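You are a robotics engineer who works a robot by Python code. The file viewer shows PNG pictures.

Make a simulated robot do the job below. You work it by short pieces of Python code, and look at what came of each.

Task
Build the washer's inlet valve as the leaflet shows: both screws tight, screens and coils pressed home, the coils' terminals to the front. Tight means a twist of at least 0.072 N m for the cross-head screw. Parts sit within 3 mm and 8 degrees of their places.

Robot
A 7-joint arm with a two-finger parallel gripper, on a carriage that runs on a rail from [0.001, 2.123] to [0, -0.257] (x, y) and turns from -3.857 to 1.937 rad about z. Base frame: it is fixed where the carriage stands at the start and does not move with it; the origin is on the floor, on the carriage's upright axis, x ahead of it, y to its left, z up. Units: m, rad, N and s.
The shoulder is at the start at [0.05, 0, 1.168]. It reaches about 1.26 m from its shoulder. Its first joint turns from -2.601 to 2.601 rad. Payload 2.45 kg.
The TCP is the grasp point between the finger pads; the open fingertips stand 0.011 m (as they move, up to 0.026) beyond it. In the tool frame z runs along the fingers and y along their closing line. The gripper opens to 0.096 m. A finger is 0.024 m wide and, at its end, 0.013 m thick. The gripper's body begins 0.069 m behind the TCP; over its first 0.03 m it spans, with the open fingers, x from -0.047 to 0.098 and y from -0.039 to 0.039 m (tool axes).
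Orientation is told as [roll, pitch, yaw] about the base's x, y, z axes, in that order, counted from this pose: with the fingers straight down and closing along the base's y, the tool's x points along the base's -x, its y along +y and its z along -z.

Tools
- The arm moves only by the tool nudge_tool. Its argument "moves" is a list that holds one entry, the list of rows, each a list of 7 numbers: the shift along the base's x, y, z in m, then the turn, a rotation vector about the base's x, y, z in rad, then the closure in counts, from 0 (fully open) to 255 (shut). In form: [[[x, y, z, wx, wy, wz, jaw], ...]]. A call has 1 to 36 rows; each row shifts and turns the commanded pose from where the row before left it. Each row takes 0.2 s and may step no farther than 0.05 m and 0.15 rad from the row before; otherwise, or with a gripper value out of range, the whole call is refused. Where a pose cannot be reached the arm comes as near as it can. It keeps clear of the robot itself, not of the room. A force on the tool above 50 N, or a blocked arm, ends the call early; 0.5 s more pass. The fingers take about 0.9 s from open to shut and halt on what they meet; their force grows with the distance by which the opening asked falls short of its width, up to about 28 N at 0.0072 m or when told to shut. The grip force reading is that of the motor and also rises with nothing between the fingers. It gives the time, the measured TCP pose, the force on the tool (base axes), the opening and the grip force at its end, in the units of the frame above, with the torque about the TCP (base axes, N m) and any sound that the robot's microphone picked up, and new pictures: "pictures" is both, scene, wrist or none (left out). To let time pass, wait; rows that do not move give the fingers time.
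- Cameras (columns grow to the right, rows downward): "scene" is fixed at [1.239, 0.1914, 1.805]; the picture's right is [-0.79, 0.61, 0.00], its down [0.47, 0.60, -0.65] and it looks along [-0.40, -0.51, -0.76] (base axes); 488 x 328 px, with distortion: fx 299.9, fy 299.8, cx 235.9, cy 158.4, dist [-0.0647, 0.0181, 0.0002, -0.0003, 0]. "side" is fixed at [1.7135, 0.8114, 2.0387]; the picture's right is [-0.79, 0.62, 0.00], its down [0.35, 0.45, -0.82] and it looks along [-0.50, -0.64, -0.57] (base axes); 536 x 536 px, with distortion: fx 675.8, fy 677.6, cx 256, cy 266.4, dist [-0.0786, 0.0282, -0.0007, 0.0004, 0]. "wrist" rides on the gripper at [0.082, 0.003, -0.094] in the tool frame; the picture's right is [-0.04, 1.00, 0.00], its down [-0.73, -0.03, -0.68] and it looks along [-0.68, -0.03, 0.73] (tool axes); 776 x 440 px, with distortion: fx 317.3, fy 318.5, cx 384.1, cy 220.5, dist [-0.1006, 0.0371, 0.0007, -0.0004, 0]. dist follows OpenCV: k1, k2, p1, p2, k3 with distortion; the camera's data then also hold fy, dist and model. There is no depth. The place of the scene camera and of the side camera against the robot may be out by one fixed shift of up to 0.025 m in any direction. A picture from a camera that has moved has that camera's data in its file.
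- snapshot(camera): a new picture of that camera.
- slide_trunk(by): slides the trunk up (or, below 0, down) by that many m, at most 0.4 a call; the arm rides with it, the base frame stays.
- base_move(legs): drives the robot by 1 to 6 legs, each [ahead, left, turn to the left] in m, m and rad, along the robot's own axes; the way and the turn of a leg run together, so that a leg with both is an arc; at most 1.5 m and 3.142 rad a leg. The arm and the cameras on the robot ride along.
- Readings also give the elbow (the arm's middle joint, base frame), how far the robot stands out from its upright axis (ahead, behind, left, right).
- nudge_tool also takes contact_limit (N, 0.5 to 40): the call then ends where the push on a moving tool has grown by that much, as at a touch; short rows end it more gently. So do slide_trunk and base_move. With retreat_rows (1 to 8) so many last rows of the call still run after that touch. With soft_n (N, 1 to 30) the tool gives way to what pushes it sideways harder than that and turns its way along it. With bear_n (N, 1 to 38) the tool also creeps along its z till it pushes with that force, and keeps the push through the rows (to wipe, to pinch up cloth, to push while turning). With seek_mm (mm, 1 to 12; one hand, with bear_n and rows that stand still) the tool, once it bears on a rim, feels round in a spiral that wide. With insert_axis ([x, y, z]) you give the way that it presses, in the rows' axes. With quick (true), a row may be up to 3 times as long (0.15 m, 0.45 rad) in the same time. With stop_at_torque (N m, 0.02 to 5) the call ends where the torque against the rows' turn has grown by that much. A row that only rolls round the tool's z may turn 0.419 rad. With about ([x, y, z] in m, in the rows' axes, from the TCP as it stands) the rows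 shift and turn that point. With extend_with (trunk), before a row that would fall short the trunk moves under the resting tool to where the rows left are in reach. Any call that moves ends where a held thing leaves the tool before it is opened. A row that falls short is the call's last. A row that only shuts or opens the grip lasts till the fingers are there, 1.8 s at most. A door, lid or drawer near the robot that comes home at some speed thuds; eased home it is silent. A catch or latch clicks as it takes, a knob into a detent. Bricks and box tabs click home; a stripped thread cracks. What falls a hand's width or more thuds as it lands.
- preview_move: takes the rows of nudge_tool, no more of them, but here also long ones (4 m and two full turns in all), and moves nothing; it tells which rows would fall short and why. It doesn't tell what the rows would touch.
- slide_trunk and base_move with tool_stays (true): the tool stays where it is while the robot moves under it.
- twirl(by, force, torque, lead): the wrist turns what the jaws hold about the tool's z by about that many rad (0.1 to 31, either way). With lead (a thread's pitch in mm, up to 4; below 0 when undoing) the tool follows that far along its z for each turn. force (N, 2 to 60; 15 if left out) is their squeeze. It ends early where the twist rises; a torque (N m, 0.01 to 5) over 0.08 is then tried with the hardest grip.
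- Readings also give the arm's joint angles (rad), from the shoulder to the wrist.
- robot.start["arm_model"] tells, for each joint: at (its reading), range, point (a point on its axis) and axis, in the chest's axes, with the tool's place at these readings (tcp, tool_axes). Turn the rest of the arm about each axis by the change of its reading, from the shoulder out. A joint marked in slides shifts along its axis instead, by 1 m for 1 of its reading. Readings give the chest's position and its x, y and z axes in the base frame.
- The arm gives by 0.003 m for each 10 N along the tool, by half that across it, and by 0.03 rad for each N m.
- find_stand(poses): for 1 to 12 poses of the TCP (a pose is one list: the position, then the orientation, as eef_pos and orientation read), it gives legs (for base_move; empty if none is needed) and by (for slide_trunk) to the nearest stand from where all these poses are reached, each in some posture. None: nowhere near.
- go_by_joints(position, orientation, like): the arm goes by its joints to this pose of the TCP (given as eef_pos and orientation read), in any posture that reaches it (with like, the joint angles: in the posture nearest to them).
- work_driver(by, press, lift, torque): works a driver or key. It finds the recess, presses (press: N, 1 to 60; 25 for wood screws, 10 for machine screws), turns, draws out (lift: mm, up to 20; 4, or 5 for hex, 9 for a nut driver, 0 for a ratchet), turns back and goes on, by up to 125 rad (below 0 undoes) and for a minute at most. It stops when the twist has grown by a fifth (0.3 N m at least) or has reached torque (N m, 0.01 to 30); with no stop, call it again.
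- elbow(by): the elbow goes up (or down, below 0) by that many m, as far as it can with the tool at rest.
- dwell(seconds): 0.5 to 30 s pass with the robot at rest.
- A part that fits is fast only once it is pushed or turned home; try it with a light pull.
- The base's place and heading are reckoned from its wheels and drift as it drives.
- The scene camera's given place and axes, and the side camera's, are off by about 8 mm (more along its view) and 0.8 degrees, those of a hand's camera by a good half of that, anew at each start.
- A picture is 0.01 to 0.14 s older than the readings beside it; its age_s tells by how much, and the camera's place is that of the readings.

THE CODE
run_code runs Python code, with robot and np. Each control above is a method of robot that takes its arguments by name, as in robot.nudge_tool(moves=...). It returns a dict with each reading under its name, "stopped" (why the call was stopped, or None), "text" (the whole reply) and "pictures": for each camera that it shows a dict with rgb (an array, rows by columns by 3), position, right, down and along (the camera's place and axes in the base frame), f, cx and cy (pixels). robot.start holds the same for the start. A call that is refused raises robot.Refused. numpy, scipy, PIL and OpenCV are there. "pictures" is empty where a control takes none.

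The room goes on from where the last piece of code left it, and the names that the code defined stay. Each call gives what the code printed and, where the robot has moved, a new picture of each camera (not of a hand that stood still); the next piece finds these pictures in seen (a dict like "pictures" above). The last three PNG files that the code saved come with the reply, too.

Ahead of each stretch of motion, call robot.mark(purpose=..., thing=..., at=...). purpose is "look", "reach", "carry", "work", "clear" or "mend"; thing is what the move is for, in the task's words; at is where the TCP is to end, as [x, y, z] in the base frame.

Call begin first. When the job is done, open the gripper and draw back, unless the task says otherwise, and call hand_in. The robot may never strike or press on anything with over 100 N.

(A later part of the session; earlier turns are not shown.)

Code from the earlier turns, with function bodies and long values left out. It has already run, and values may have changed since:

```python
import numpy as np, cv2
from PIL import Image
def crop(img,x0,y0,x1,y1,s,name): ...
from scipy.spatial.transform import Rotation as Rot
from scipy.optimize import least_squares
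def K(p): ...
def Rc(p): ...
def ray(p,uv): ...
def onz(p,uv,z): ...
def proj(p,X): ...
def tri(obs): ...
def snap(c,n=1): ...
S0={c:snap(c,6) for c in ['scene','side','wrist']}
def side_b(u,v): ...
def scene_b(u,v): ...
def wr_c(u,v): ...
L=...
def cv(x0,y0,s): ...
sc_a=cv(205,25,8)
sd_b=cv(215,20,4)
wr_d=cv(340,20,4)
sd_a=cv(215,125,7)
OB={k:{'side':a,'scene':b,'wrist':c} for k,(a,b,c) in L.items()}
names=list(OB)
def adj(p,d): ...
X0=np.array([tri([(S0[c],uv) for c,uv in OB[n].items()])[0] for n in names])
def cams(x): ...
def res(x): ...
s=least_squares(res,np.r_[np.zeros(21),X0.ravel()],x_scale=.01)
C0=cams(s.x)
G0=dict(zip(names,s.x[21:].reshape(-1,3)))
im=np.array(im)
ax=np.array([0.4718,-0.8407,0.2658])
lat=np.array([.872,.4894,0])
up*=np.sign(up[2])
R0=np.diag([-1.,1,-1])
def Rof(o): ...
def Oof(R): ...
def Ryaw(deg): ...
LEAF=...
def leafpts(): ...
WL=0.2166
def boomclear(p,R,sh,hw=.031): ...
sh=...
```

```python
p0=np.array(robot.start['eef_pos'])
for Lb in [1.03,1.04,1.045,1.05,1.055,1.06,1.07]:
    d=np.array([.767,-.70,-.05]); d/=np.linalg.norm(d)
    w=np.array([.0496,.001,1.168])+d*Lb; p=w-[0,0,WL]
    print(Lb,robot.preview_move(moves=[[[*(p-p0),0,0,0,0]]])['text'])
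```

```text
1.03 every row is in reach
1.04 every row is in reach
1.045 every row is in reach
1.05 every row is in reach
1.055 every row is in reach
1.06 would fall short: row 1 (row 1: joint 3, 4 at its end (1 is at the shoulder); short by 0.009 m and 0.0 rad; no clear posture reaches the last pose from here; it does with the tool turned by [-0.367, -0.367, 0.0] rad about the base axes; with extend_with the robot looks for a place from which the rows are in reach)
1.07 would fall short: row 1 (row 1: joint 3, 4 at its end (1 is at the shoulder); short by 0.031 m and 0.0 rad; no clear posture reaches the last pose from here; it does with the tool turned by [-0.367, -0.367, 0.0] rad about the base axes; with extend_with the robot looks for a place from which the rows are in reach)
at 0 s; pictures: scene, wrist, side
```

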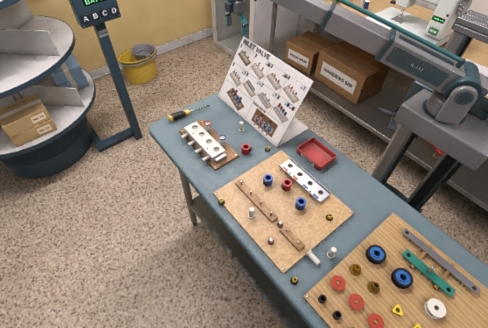

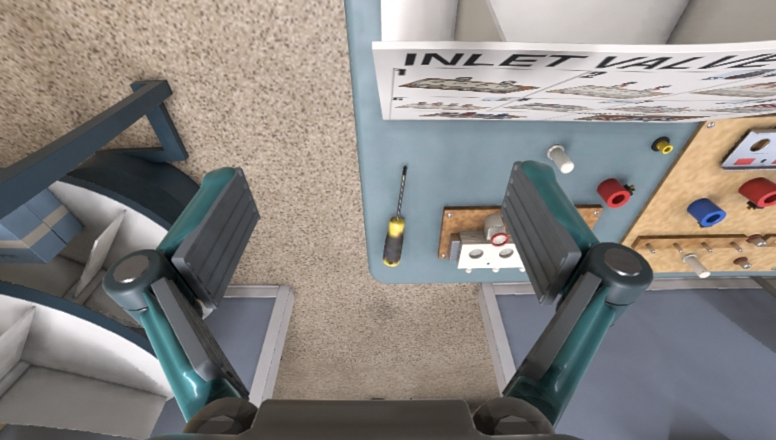

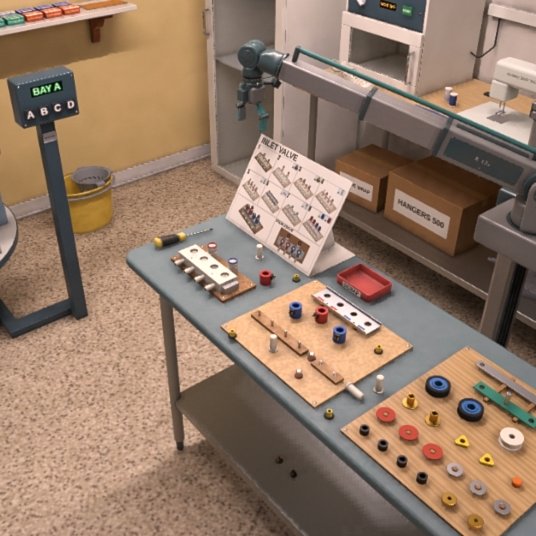

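```python
from scipy.spatial.transform import Slerp
LOG=[]; VIEWS={}
ST={'r':robot.start,'jaw':0}
def upd(r,show=True):
    if 'eef_pos' in r: ST['r']=r
    LOG.append({k:v for k,v in r.items() if k!='pictures'})
    if show: print('t',r['time_s'],'p',r['eef_pos'],'o',r['orientation'],'F',r['force'],'T',r['wrist_torque'],'open',r['opening'],r['finger_force'],'stop',r['stopped'],'chest',r['chest position'])
    ex=[l for l in r['text'].split('\n') if l.split(':')[0] not in ('time_s','eef_pos','orientation','force','wrist_torque','opening','finger_force','joint angles','elbow','trunk travel left (down, up)','robot x, y, heading','stands out','chest position','chest axes')]
    if ex: print('  >>',ex)
    return r
def cur(): r=ST['r']; return np.array(r['eef_pos'],float),Rof(r['orientation'])
def shoulder():
    r=ST['r']; return np.array(r['chest position'])+.05*np.array(r['chest axes'][0])
def J(w): return float(np.clip(255*(1-w/.096),0,255))
def plan(wps,v=.2,w=.65,blend=.04,start=None):
    """wps: list of (pos,R,jaw); returns absolute samples per row"""
    p,R=start if start is not None else cur()
    Ps=[p];Rs=[R];Js=[ST['jaw']];Vs=[]
    for wp in wps:
        Ps.append(np.array(wp[0],float) if wp[0] is not None else Ps[-1]);Rs.append(wp[1] if wp[1] is not None else Rs[-1]);Js.append(wp[2] if wp[2] is not None else Js[-1]);Vs.append(wp[3] if len(wp)>3 else v)
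    T=[0]
    for i in range(len(wps)):
        a=Rot.from_matrix(Rs[i+1]@Rs[i].T).magnitude()
        T.append(T[-1]+max(np.linalg.norm(Ps[i+1]-Ps[i])/Vs[i],a/w,abs(Js[i+1]-Js[i])/255*.9,1e-3))
    T=np.array(T); dt=.01; ts=np.arange(0,T[-1]+dt,dt); ts=np.minimum(ts,T[-1])
    Pd=np.stack([np.interp(ts,T,[q[k] for q in Ps]) for k in range(3)],1); Jd=np.interp(ts,T,Js)
    Q=Slerp(T,Rot.from_matrix(Rs))(ts).as_quat()
    for i in range(1,len(Q)):
        if Q[i]@Q[i-1]<0: Q[i]*=-1
    A=np.c_[Pd,Q,Jd]; n=30
    A=np.vstack([np.repeat(A[:1],n,0),A,np.repeat(A[-1:],n,0)])
    A=np.stack([np.convolve(A[:,k],np.ones(n)/n,'valid') for k in range(8)],1)
    N=max(1,int(np.ceil((len(A)-1)*dt/.2-1e-6))); idx=np.round(np.linspace(0,len(A)-1,N+1)).astype(int)
    A=A[idx]; return A[:,:3],Rot.from_quat(A[:,3:7]).as_matrix(),A[:,7]
def torows(Pp,Rr,Jj):
    return [[*map(float,Pp[i+1]-Pp[i]),*map(float,Rot.from_matrix(Rr[i+1]@Rr[i].T).as_rotvec()),float(np.clip(round(Jj[i+1]),0,255))] for i in range(len(Pp)-1)]
def check(Pp,Rr):
    sh=shoulder(); c=[boomclear(p,R,sh) for p,R in zip(Pp,Rr)]
    return min(x[0] for x in c),max(x[1] for x in c),min(x[1] for x in c)
def go(wps,v=.2,w=.65,dry=False,minclear=.004,**kw):
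    Pp,Rr,Jj=plan(wps,v,w); rows=torows(Pp,Rr,Jj); c=check(Pp,Rr)
    if dry: print(len(rows),'rows; boom',c, robot.preview_move(moves=[rows[:36]])['text']); return
    assert c[0]>minclear and c[1]<1.054,c
    for i in range(0,len(rows),36):
        r=robot.nudge_tool(moves=[rows[i:i+36]],**kw); upd(r,show=(i+36>=len(rows) or r['stopped'] is not None))
        ST['jaw']=rows[i:i+36][-1][6]
        if r['stopped']: break
    return r
def view(name,n=2):
    p=snap('wrist',n); p['tcp'],p['R']=cur(); p['open']=ST['r']['opening']; VIEWS[name]=p; return p
robot.mark(purpose='look',thing='leaflet',at=[.64,-.57,1.12])
upd(robot.slide_trunk(by=.037))
r=upd(robot.base_move(legs=[[0,.07,0]])); print(r['robot x, y, heading'],r['trunk travel left (down, up)'])
go([((.68,-.62,1.13),Ryaw(-80),0)],dry=True)
```

```text
t 1.0 p [0.4854, -0.7745, 1.2318] o [0.0, 0.0, 0.001] F [0.9, -0.2, -0.9] T [0.0, 0.0, -0.04] open 0.096 0.2 stop None chest [0.0003, -0.0002, 1.2063]
t 2.3 p [0.4856, -0.705, 1.2343] o [0.0, 0.0, 0.001] F [-0.1, 0.3, 0.5] T [-0.01, -0.02, 0.02] open 0.096 0.0 stop None chest [-0.0003, 0.0698, 1.2046]
[0.002, 0.066, -0.0] [-0.71, 0.0]
13 rows; boom (0.1112, 0.9451, 0.9221) every row is in reach
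at 2 s; pictures: scene, wrist, side
```

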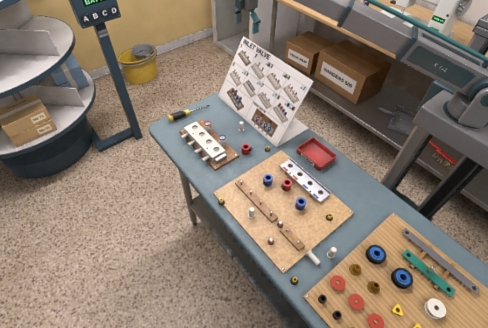

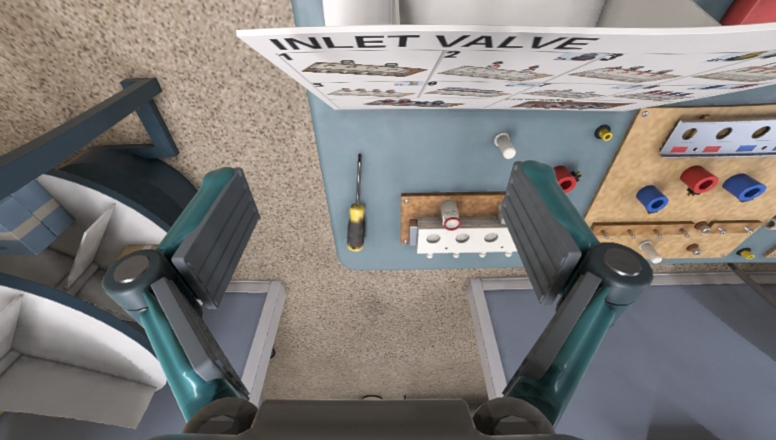

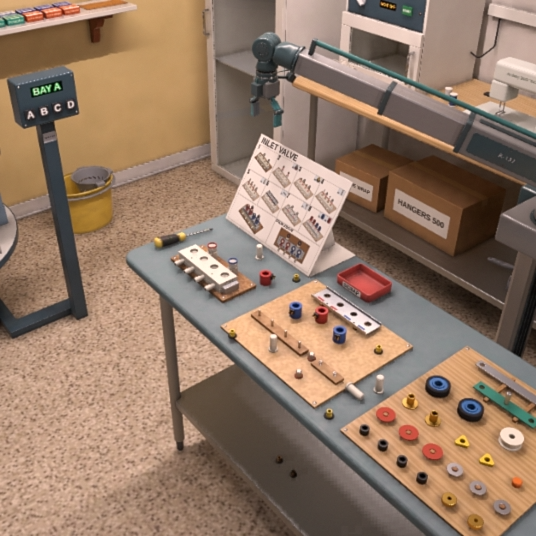

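```python
view('v0')
go([((.70,-.62,1.11),Ryaw(-85),0)])
p=view('v1'); print(ST['r']['joint angles'])
Image.fromarray(p['rgb']).resize((1552,880),Image.LANCZOS).save('a.png')
```

```text
t 5.3 p [0.698, -0.6207, 1.1102] o [-0.006, 0.001, -1.485] F [0.1, 0.0, 0.1] T [0.0, 0.0, -0.04] open 0.096 0.0 stop None chest [-0.0002, 0.0697, 1.2046]
  >> ["joints allow a turn about the tool's z of: [2.269, -3.665]"]
[0.815, 1.698, 0.23, 0.265, -0.005, -1.702, 0.67]
at 5 s; pictures: scene, wrist, side, a.png
```

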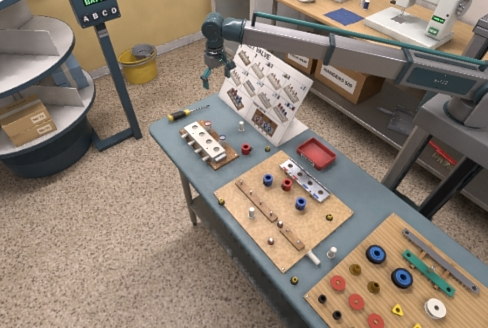

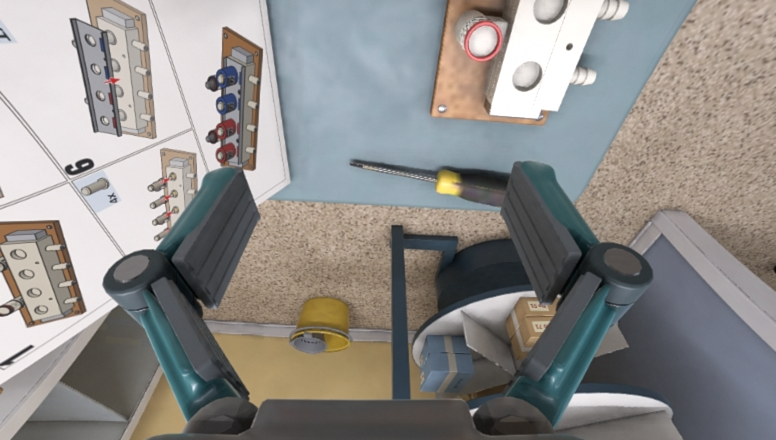

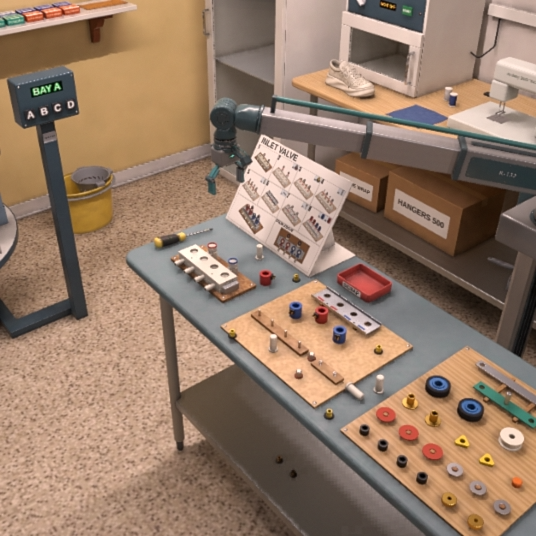

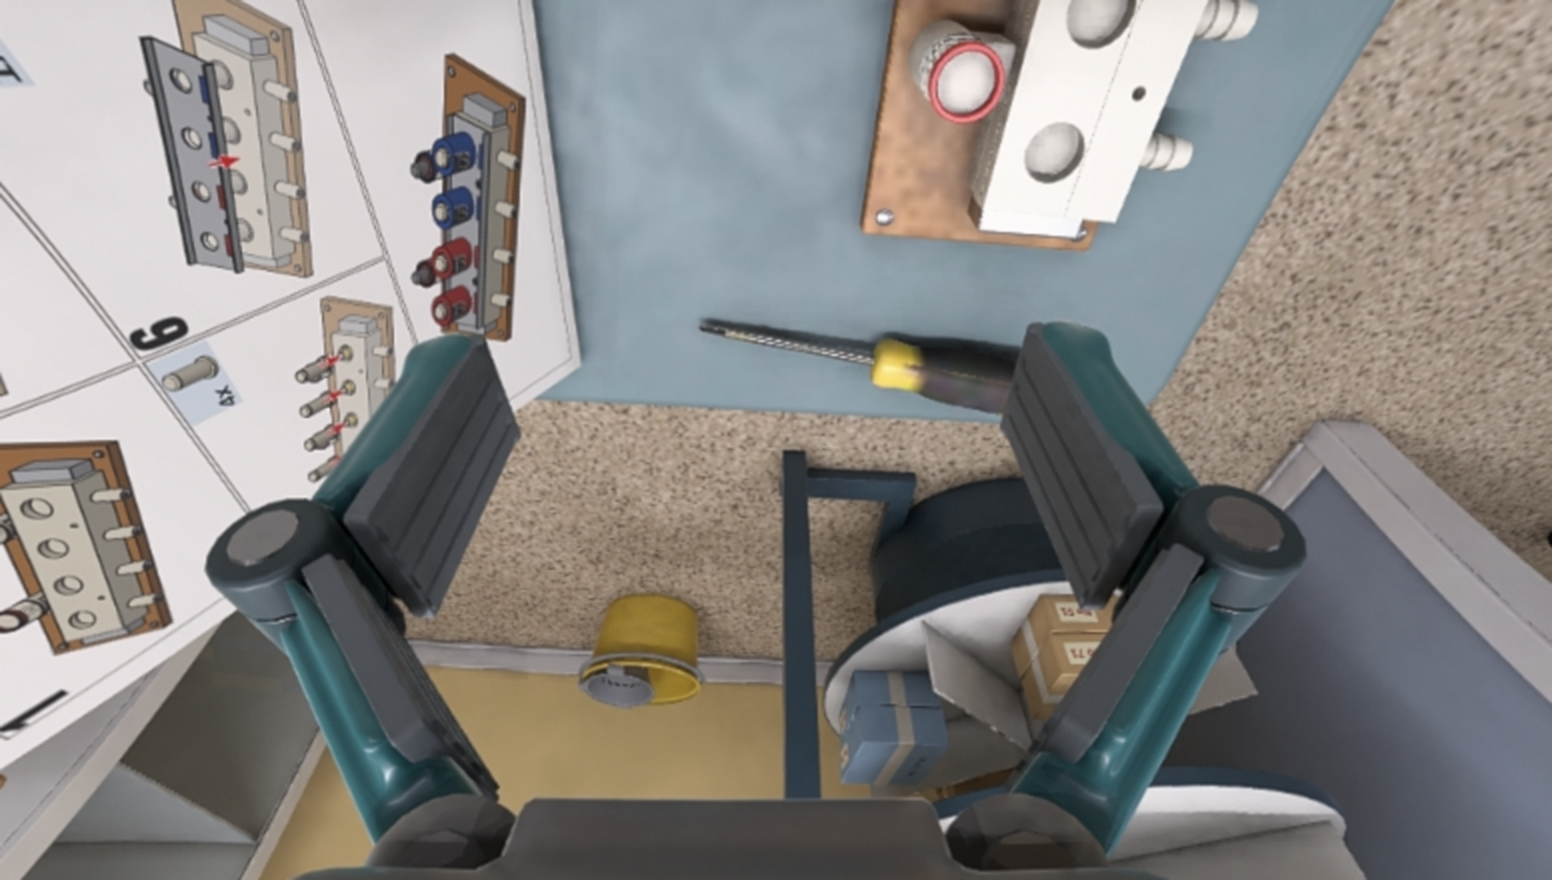

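```python
# nominal hand-eye from the readings
def he_from(p,tcp,R): return R.T@(p['position']-tcp), R.T@Rc(p)
for k in ['v0','v1']:
    t,M=he_from(VIEWS[k],VIEWS[k]['tcp'],VIEWS[k]['R']); print(t.round(4),M.round(4).tolist())
HE={'t':t,'M':M}
def camat(tcp,R,base=None):
    q=dict(base if base is not None else VIEWS['v1']); q['position']=np.array(tcp)+R@HE['t']; q['right'],q['down'],q['along']=(R@HE['M']).T; return q
def lf(a,b): return (LEAF['TL']*(1-a)+LEAF['TR']*a)*(1-b)+(LEAF['BL']*(1-a)+LEAF['BR']*a)*b
out=[]
for tcp,R in [((.66,-.40,1.10),Ryaw(-135)),((.66,-.45,1.08),Rot.from_rotvec([0,.35,0]).as_matrix()@Ryaw(-150)),((.62,-.52,1.09),Rot.from_rotvec([0,.6,0]).as_matrix()@Ryaw(-170)),((.64,-.38,1.10),Ryaw(-110))]:
    q=camat(tcp,R); im=VIEWS['v1']['rgb'].copy()//2
    for a in [0,.25,.5,.75,1]: cv2.polylines(im,[proj(q,[lf(a,b) for b in np.linspace(0,1,9)]).astype(np.int32)],False,(255,255,0))
    for b in [.1,.38,.65,1]: cv2.polylines(im,[proj(q,[lf(a,b) for a in np.linspace(0,1,9)]).astype(np.int32)],False,(255,0,0) if b==.1 else (255,255,0))
    out.append(im)
Image.fromarray(np.vstack([np.hstack(out[:2]),np.hstack(out[2:])])).save('a.png')
```

```text
[ 0.0822  0.0048 -0.0928] [[-0.0415, -0.7333, -0.6786], [0.9991, -0.0303, -0.0283], [0.0002, -0.6792, 0.734]]
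[ 0.0833  0.0041 -0.0943] [[-0.0406, -0.7331, -0.6789], [0.9992, -0.03, -0.0273], [-0.0004, -0.6794, 0.7337]]
at 5 s; pictures: a.png
```

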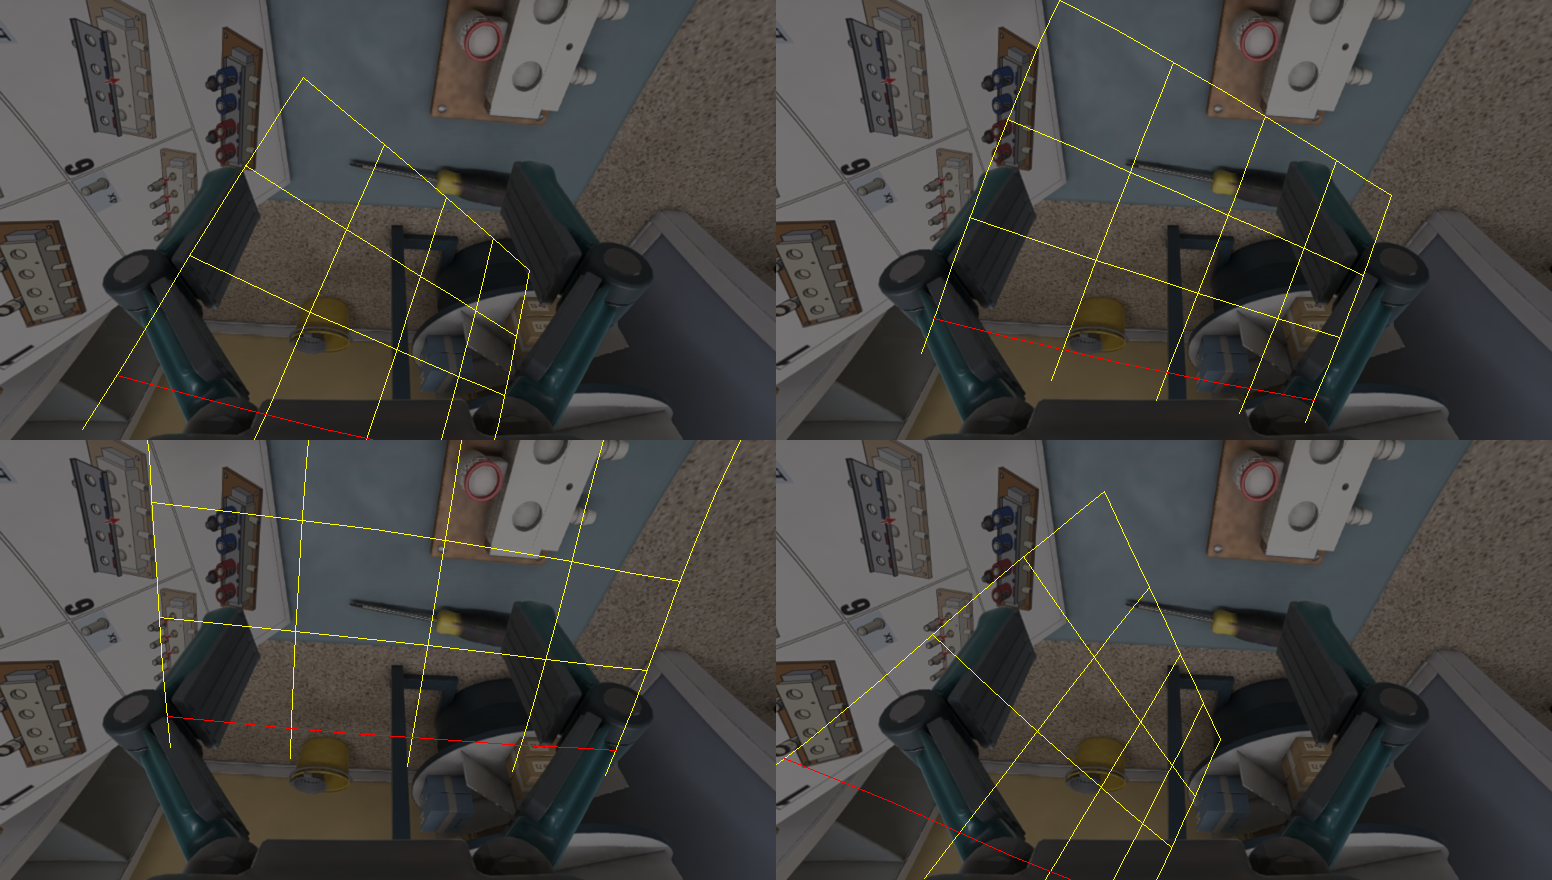

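```python
robot.mark(purpose='look',thing='leaflet',at=[.66,-.45,1.08])
go([((.66,-.45,1.08),Rot.from_rotvec([0,.35,0]).as_matrix()@Ryaw(-150),0)])
p=view('v2'); print(ST['r']['joint angles'])
im=p['rgb'][::-1,::-1]
Image.fromarray(im[20:440,150:640]).resize((490*3,420*3),Image.LANCZOS).save('a.png')
```

```text
t 8.1 p [0.6602, -0.4504, 1.0786] o [-0.172, -0.302, -2.59] F [0.1, -0.7, 0.5] T [0.02, -0.01, 0.0] open 0.096 0.0 stop None chest [-0.0002, 0.0697, 1.2046]
  >> ["joints allow a turn about the tool's z of: [1.047, -4.887]"]
[0.648, 1.662, 0.183, 0.216, -0.227, -1.927, 1.918]
at 8 s; pictures: scene, wrist, side, a.png
```

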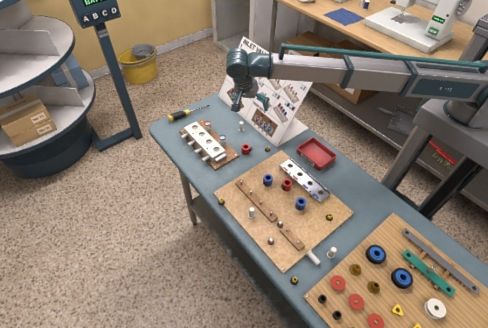

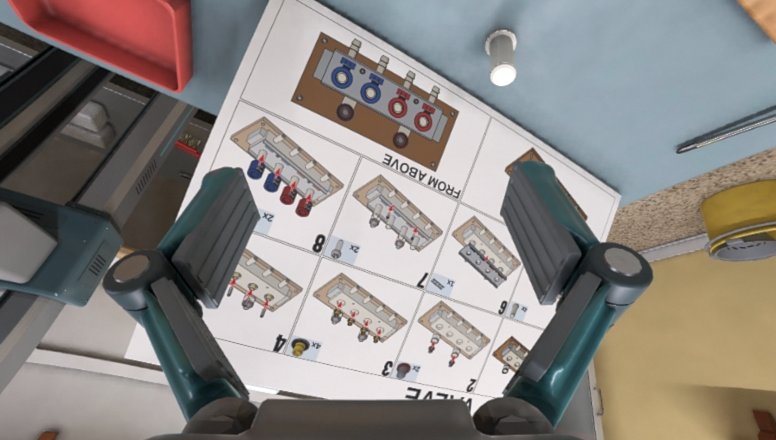

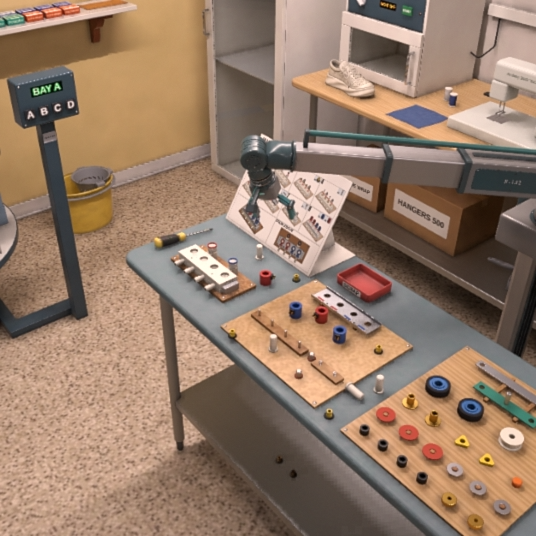

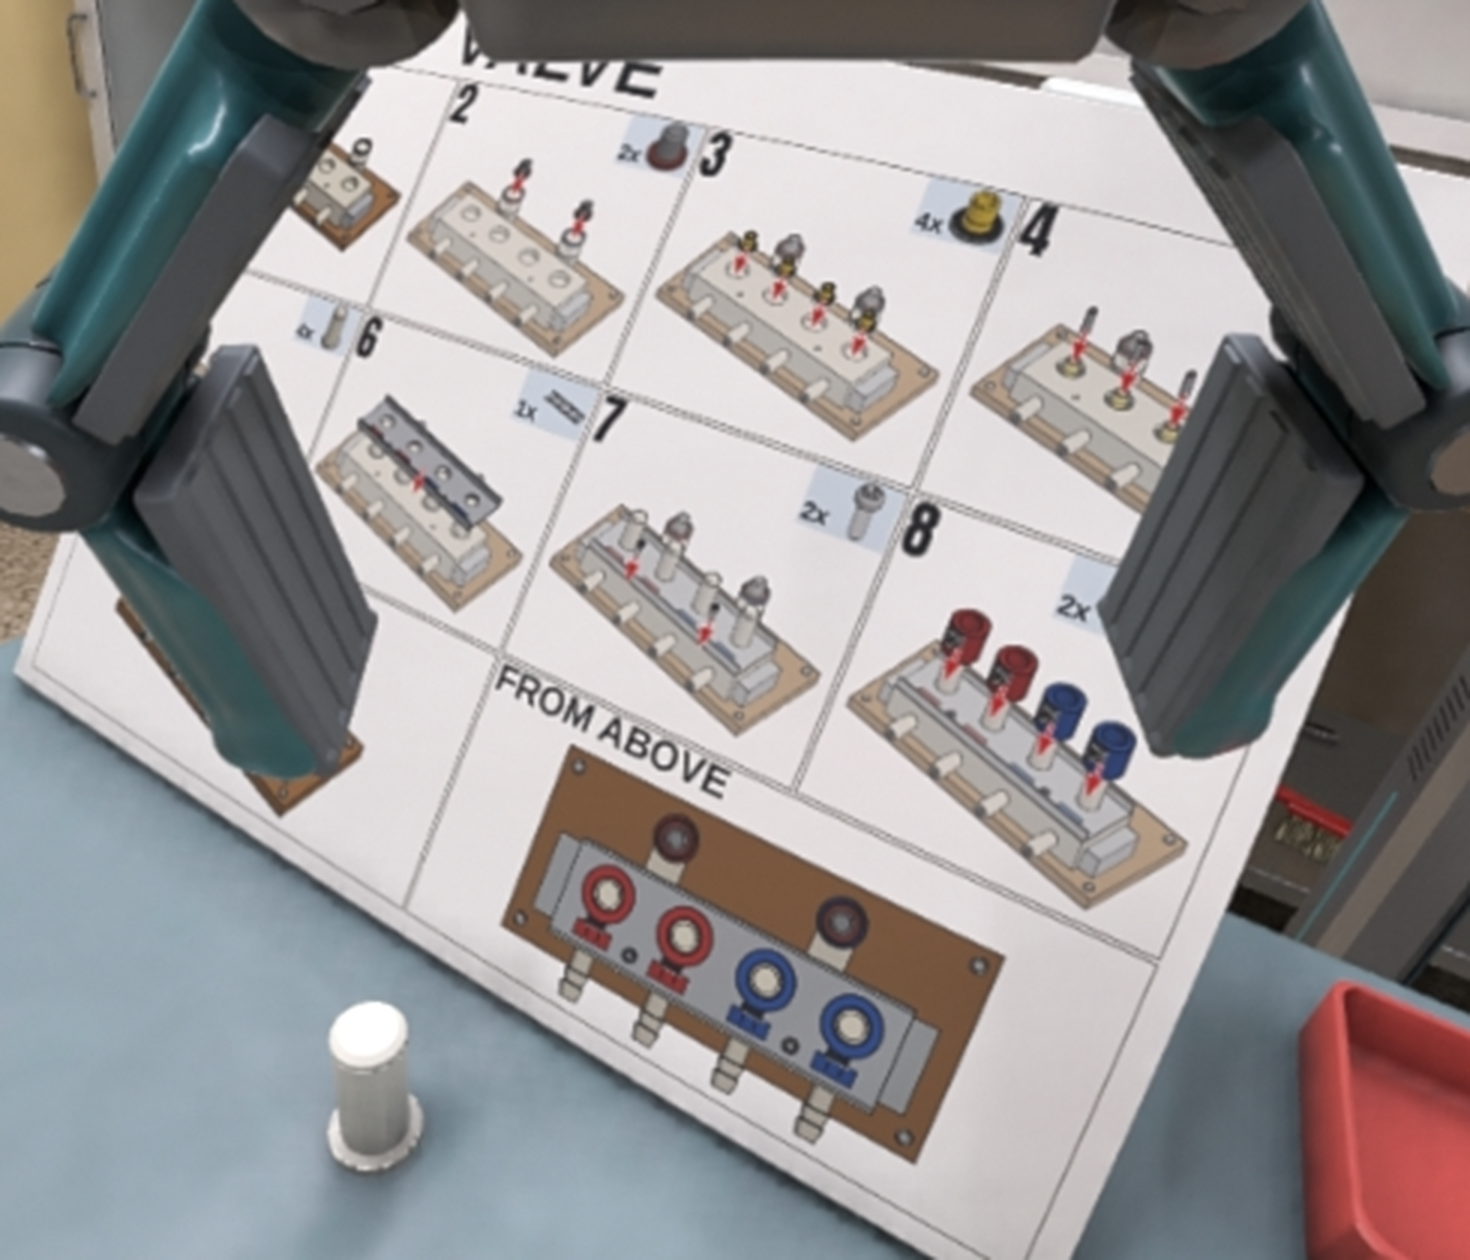

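```python
p=snap('wrist',4); im=p['rgb'][::-1,::-1]
crop(im,275,40,500,175,7,'a.png'); crop(im,460,85,560,200,9,'b.png')
crop(VIEWS['v1']['rgb'].transpose(1,0,2)[:,::-1].copy(),180,50,440,280,5,'c.png')
```

```text
at 8 s; pictures: a.png, b.png, c.png
```

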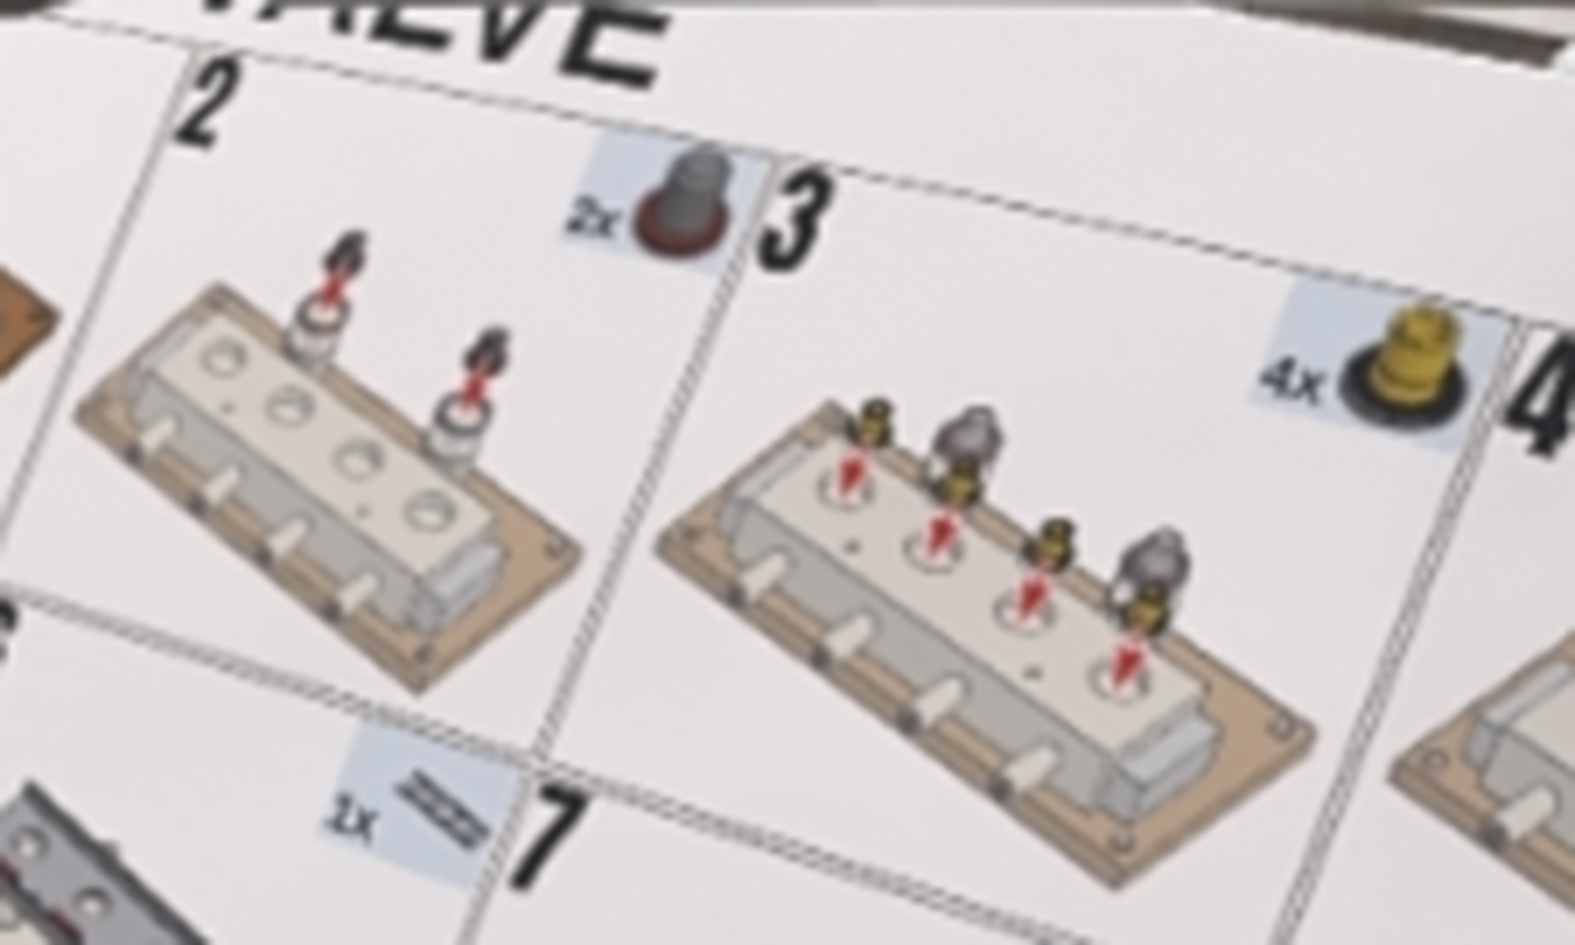

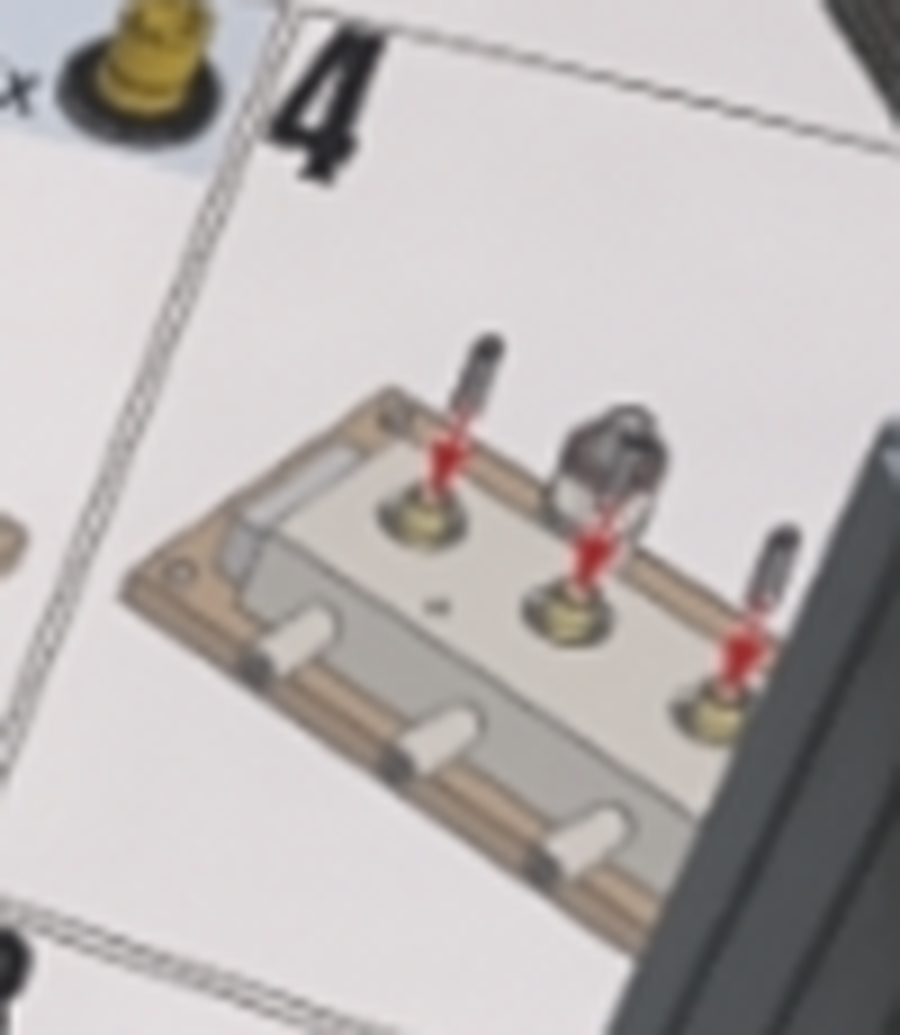

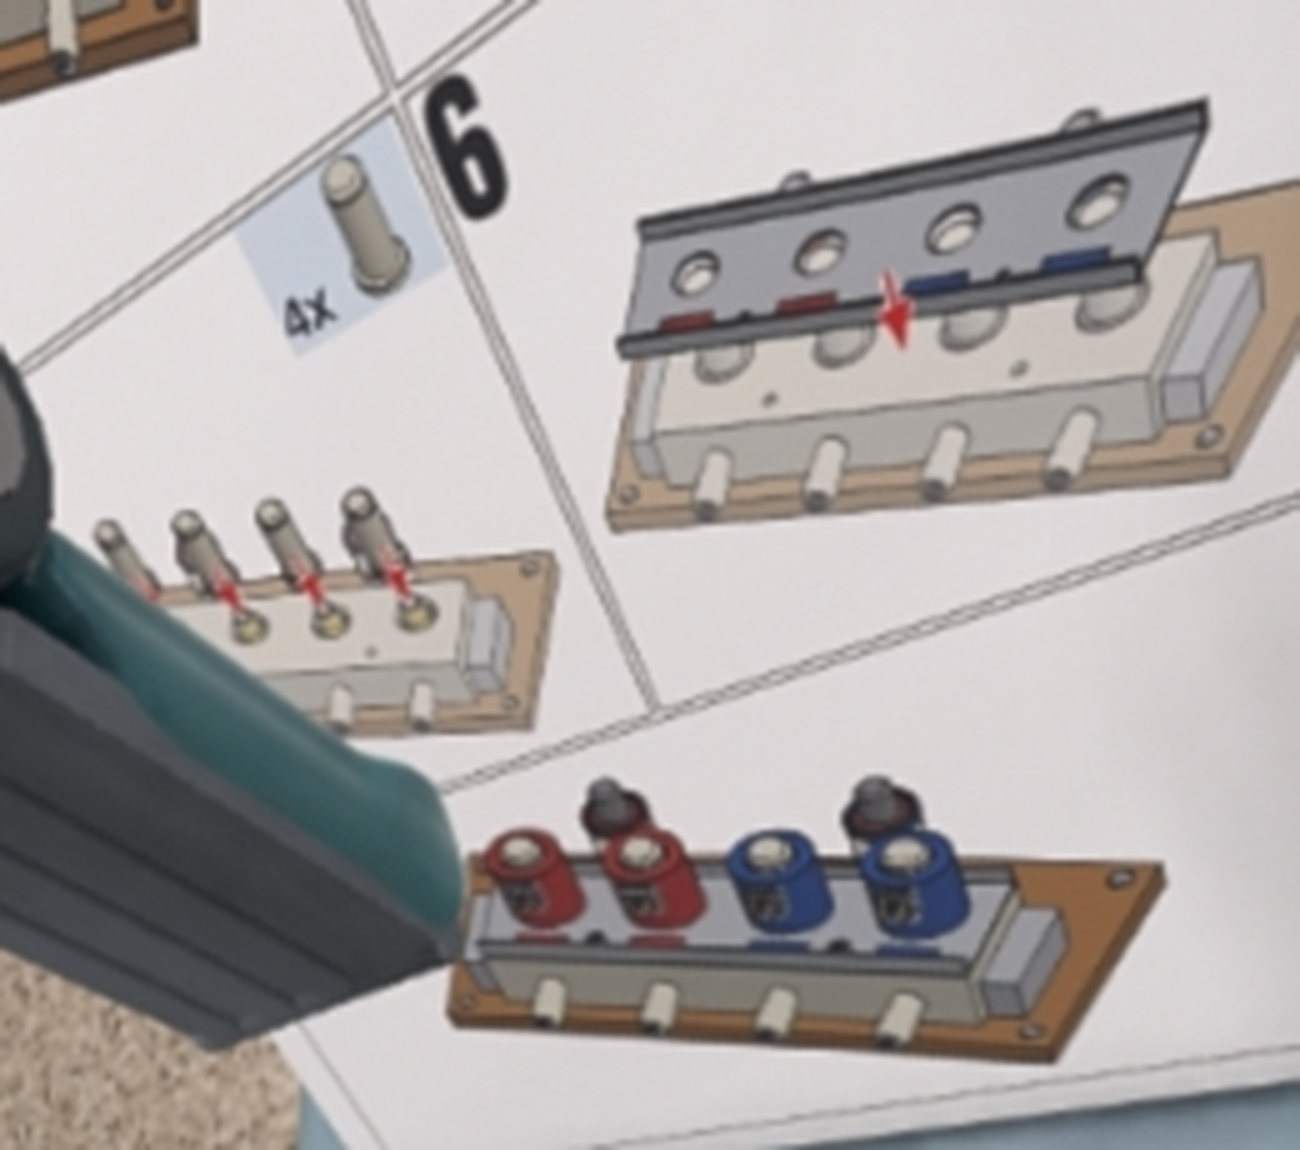

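```python
PT={'scr1':((727,617),(651,665)),'scr2':((675,686),(604,750)),'diaB':((408,524),(358,552)),'diaC':((994,588),(897,630)),'diaD':((796,845),(722,946)),
'pl1':((517,446),(457,456)),'pl2':((569,482),(504,506)),'pl3':((622,524),(553,556)),'pl4':((678,568),(605,609)),'sw1':((762,647),(686,700)),'sw2':((818,692),(741,760)),
'tubeC':((999,708),(917,797)),'lyF':((877,747),(793,818)),'lyT':((925,785),(840,861)),'redB':((766,439),(686,461)),'blueB':((839,518),(755,555)),'br4':((951,495),(852,512)),'blueinlet':((411,243),(362,236))}
for k,(a,b) in PT.items():
    X,e=tri([(C0['side'],side_b(*a)),(C0['scene'],scene_b(*b))]); G0[k]=X; print(k,X.round(4),e)
robot.mark(purpose='reach',thing='screen',at=[.82,-.08,.905])
go([((.76,-.40,1.02),Ryaw(-90),60)])
p=view('v3'); Image.fromarray(p['rgb']).resize((1552,880),Image.LANCZOS).save('a.png')
```

```text
scr1 [ 0.8348 -0.0837  0.9086] [array([-0.2,  0. ]), array([ 0.1, -0. ])]
scr2 [ 0.8999 -0.0582  0.9077] [array([-0.2,  0. ]), array([ 0.1, -0. ])]
diaB [ 0.9379 -0.2747  0.9117] [array([0.2, 0. ]), array([-0.2, -0. ])]
diaC [0.6848 0.0013 0.9081] [array([-0.2,  0.1]), array([ 0.2, -0. ])]
diaD [0.9264 0.0771 0.9004] [array([-0.1,  0. ]), array([ 0.1, -0. ])]
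pl1 [ 0.8292 -0.2989  0.907 ] [array([ 0., -0.]), array([-0.,  0.])]
pl2 [ 0.835  -0.2377  0.918 ] [array([-0.1,  0. ]), array([ 0.1, -0. ])]
pl3 [ 0.834  -0.1853  0.9164] [array([-0.1,  0. ]), array([ 0.1, -0. ])]
pl4 [ 0.833  -0.1321  0.9148] [array([-0.2,  0. ]), array([ 0.1, -0. ])]
sw1 [ 0.8338 -0.0517  0.9062] [array([ 0.1, -0. ]), array([-0.,  0.])]
sw2 [0.8376 0.0018 0.9105] [array([ 0.1, -0. ]), array([-0.1,  0. ])]
tubeC [0.7781 0.0913 0.9288] [array([ 0.1, -0. ]), array([-0.1,  0. ])]
lyF [0.8328 0.0475 0.8967] [array([-0.2,  0.1]), array([ 0.2, -0. ])]
lyT [0.8285 0.0843 0.8917] [array([-0.,  0.]), array([ 0., -0.])]
redB [ 0.7116 -0.1817  0.9277] [array([ 0., -0.]), array([-0.,  0.])]
blueB [ 0.7276 -0.0959  0.9243] [array([-0.1,  0. ]), array([ 0.1, -0. ])]
br4 [ 0.6321 -0.0857  0.9006] [array([-0.,  0.]), array([ 0., -0.])]
blueinlet [ 0.768  -0.499   0.9391] [array([0., 0.]), array([-0., -0.])]
t 10.7 p [0.7612, -0.3991, 1.0201] o [-0.003, 0.001, -1.572] F [0.1, -0.3, 0.6] T [0.01, 0.01, 0.01] open 0.0739 0.1 stop None chest [-0.0002, 0.0696, 1.2046]
  >> ["joints allow a turn about the tool's z of: [1.92, -3.84]"]
at 11 s; pictures: scene, wrist, side, a.png
```

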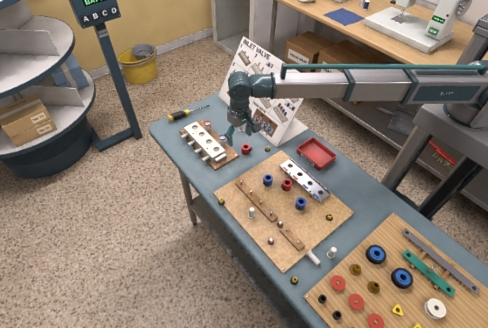

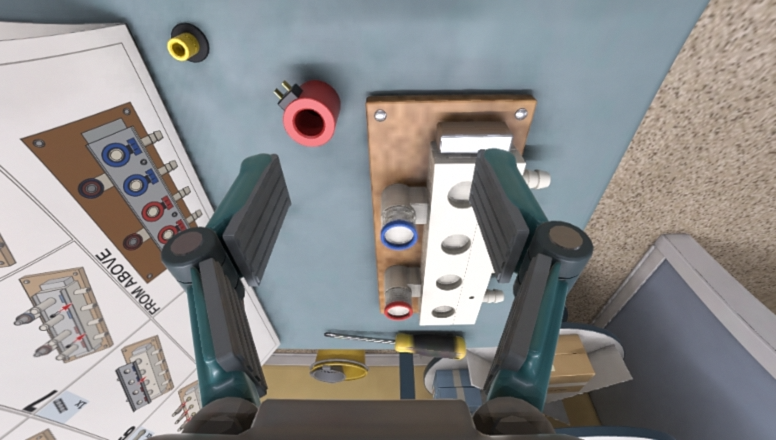

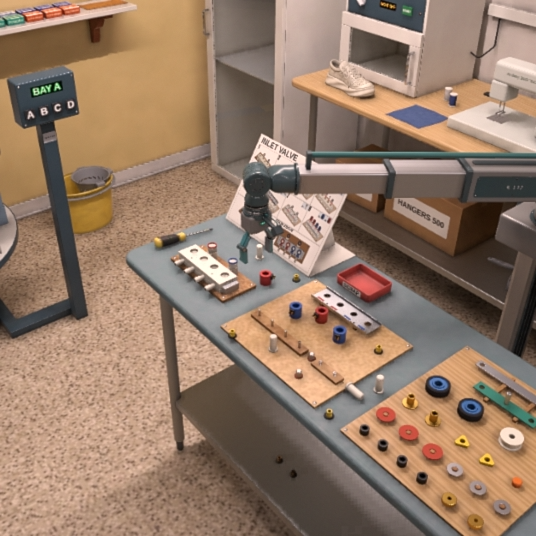

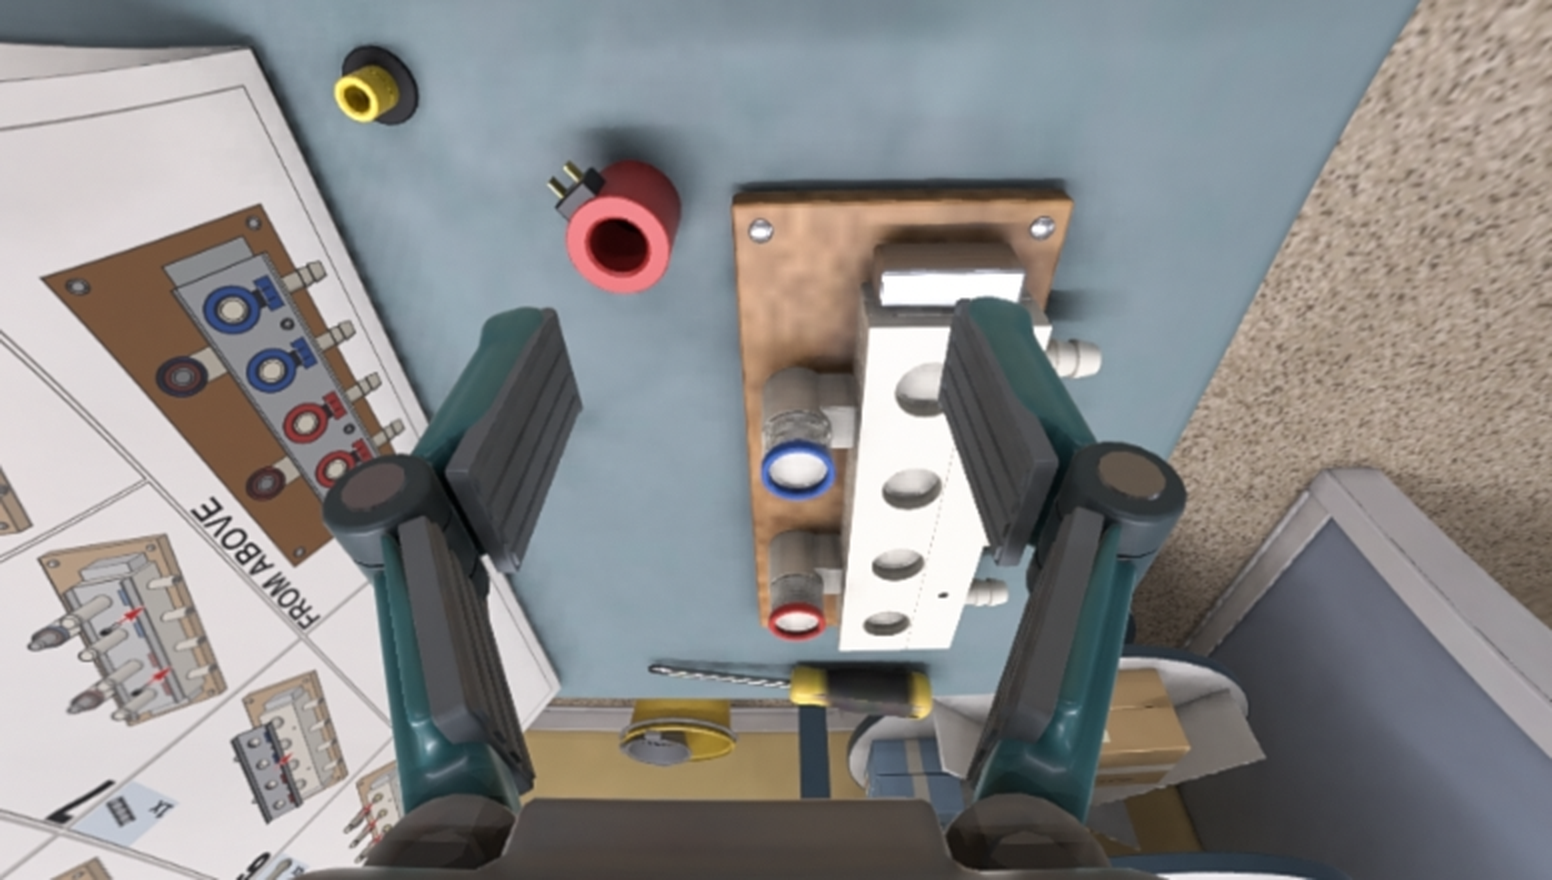

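```python
go([((.80,-.17,1.01),Ryaw(-90),120)])
p=view('v4'); Image.fromarray(p['rgb']).resize((1552,880),Image.LANCZOS).save('a.png')
go([((.835,-.084,.965),Ryaw(-90),165)])
p=view('v5'); Image.fromarray(p['rgb']).resize((1552,880),Image.LANCZOS).save('b.png')
```

```text
t 13.1 p [0.8001, -0.1707, 1.0111] o [-0.003, -0.006, -1.573] F [-0.2, 0.4, -0.8] T [0.02, 0.01, 0.01] open 0.0513 0.1 stop None chest [-0.0002, 0.0697, 1.2046]
  >> ["joints allow a turn about the tool's z of: [1.745, -4.189]"]
t 14.9 p [0.8355, -0.084, 0.9643] o [0.005, 0.003, -1.569] F [0.0, 0.3, 0.5] T [-0.01, 0.0, 0.02] open 0.0334 0.1 stop None chest [-0.0002, 0.0697, 1.2046]
  >> ["joints allow a turn about the tool's z of: [1.571, -4.363]"]
at 15 s; pictures: scene, wrist, side, a.png, b.png
```

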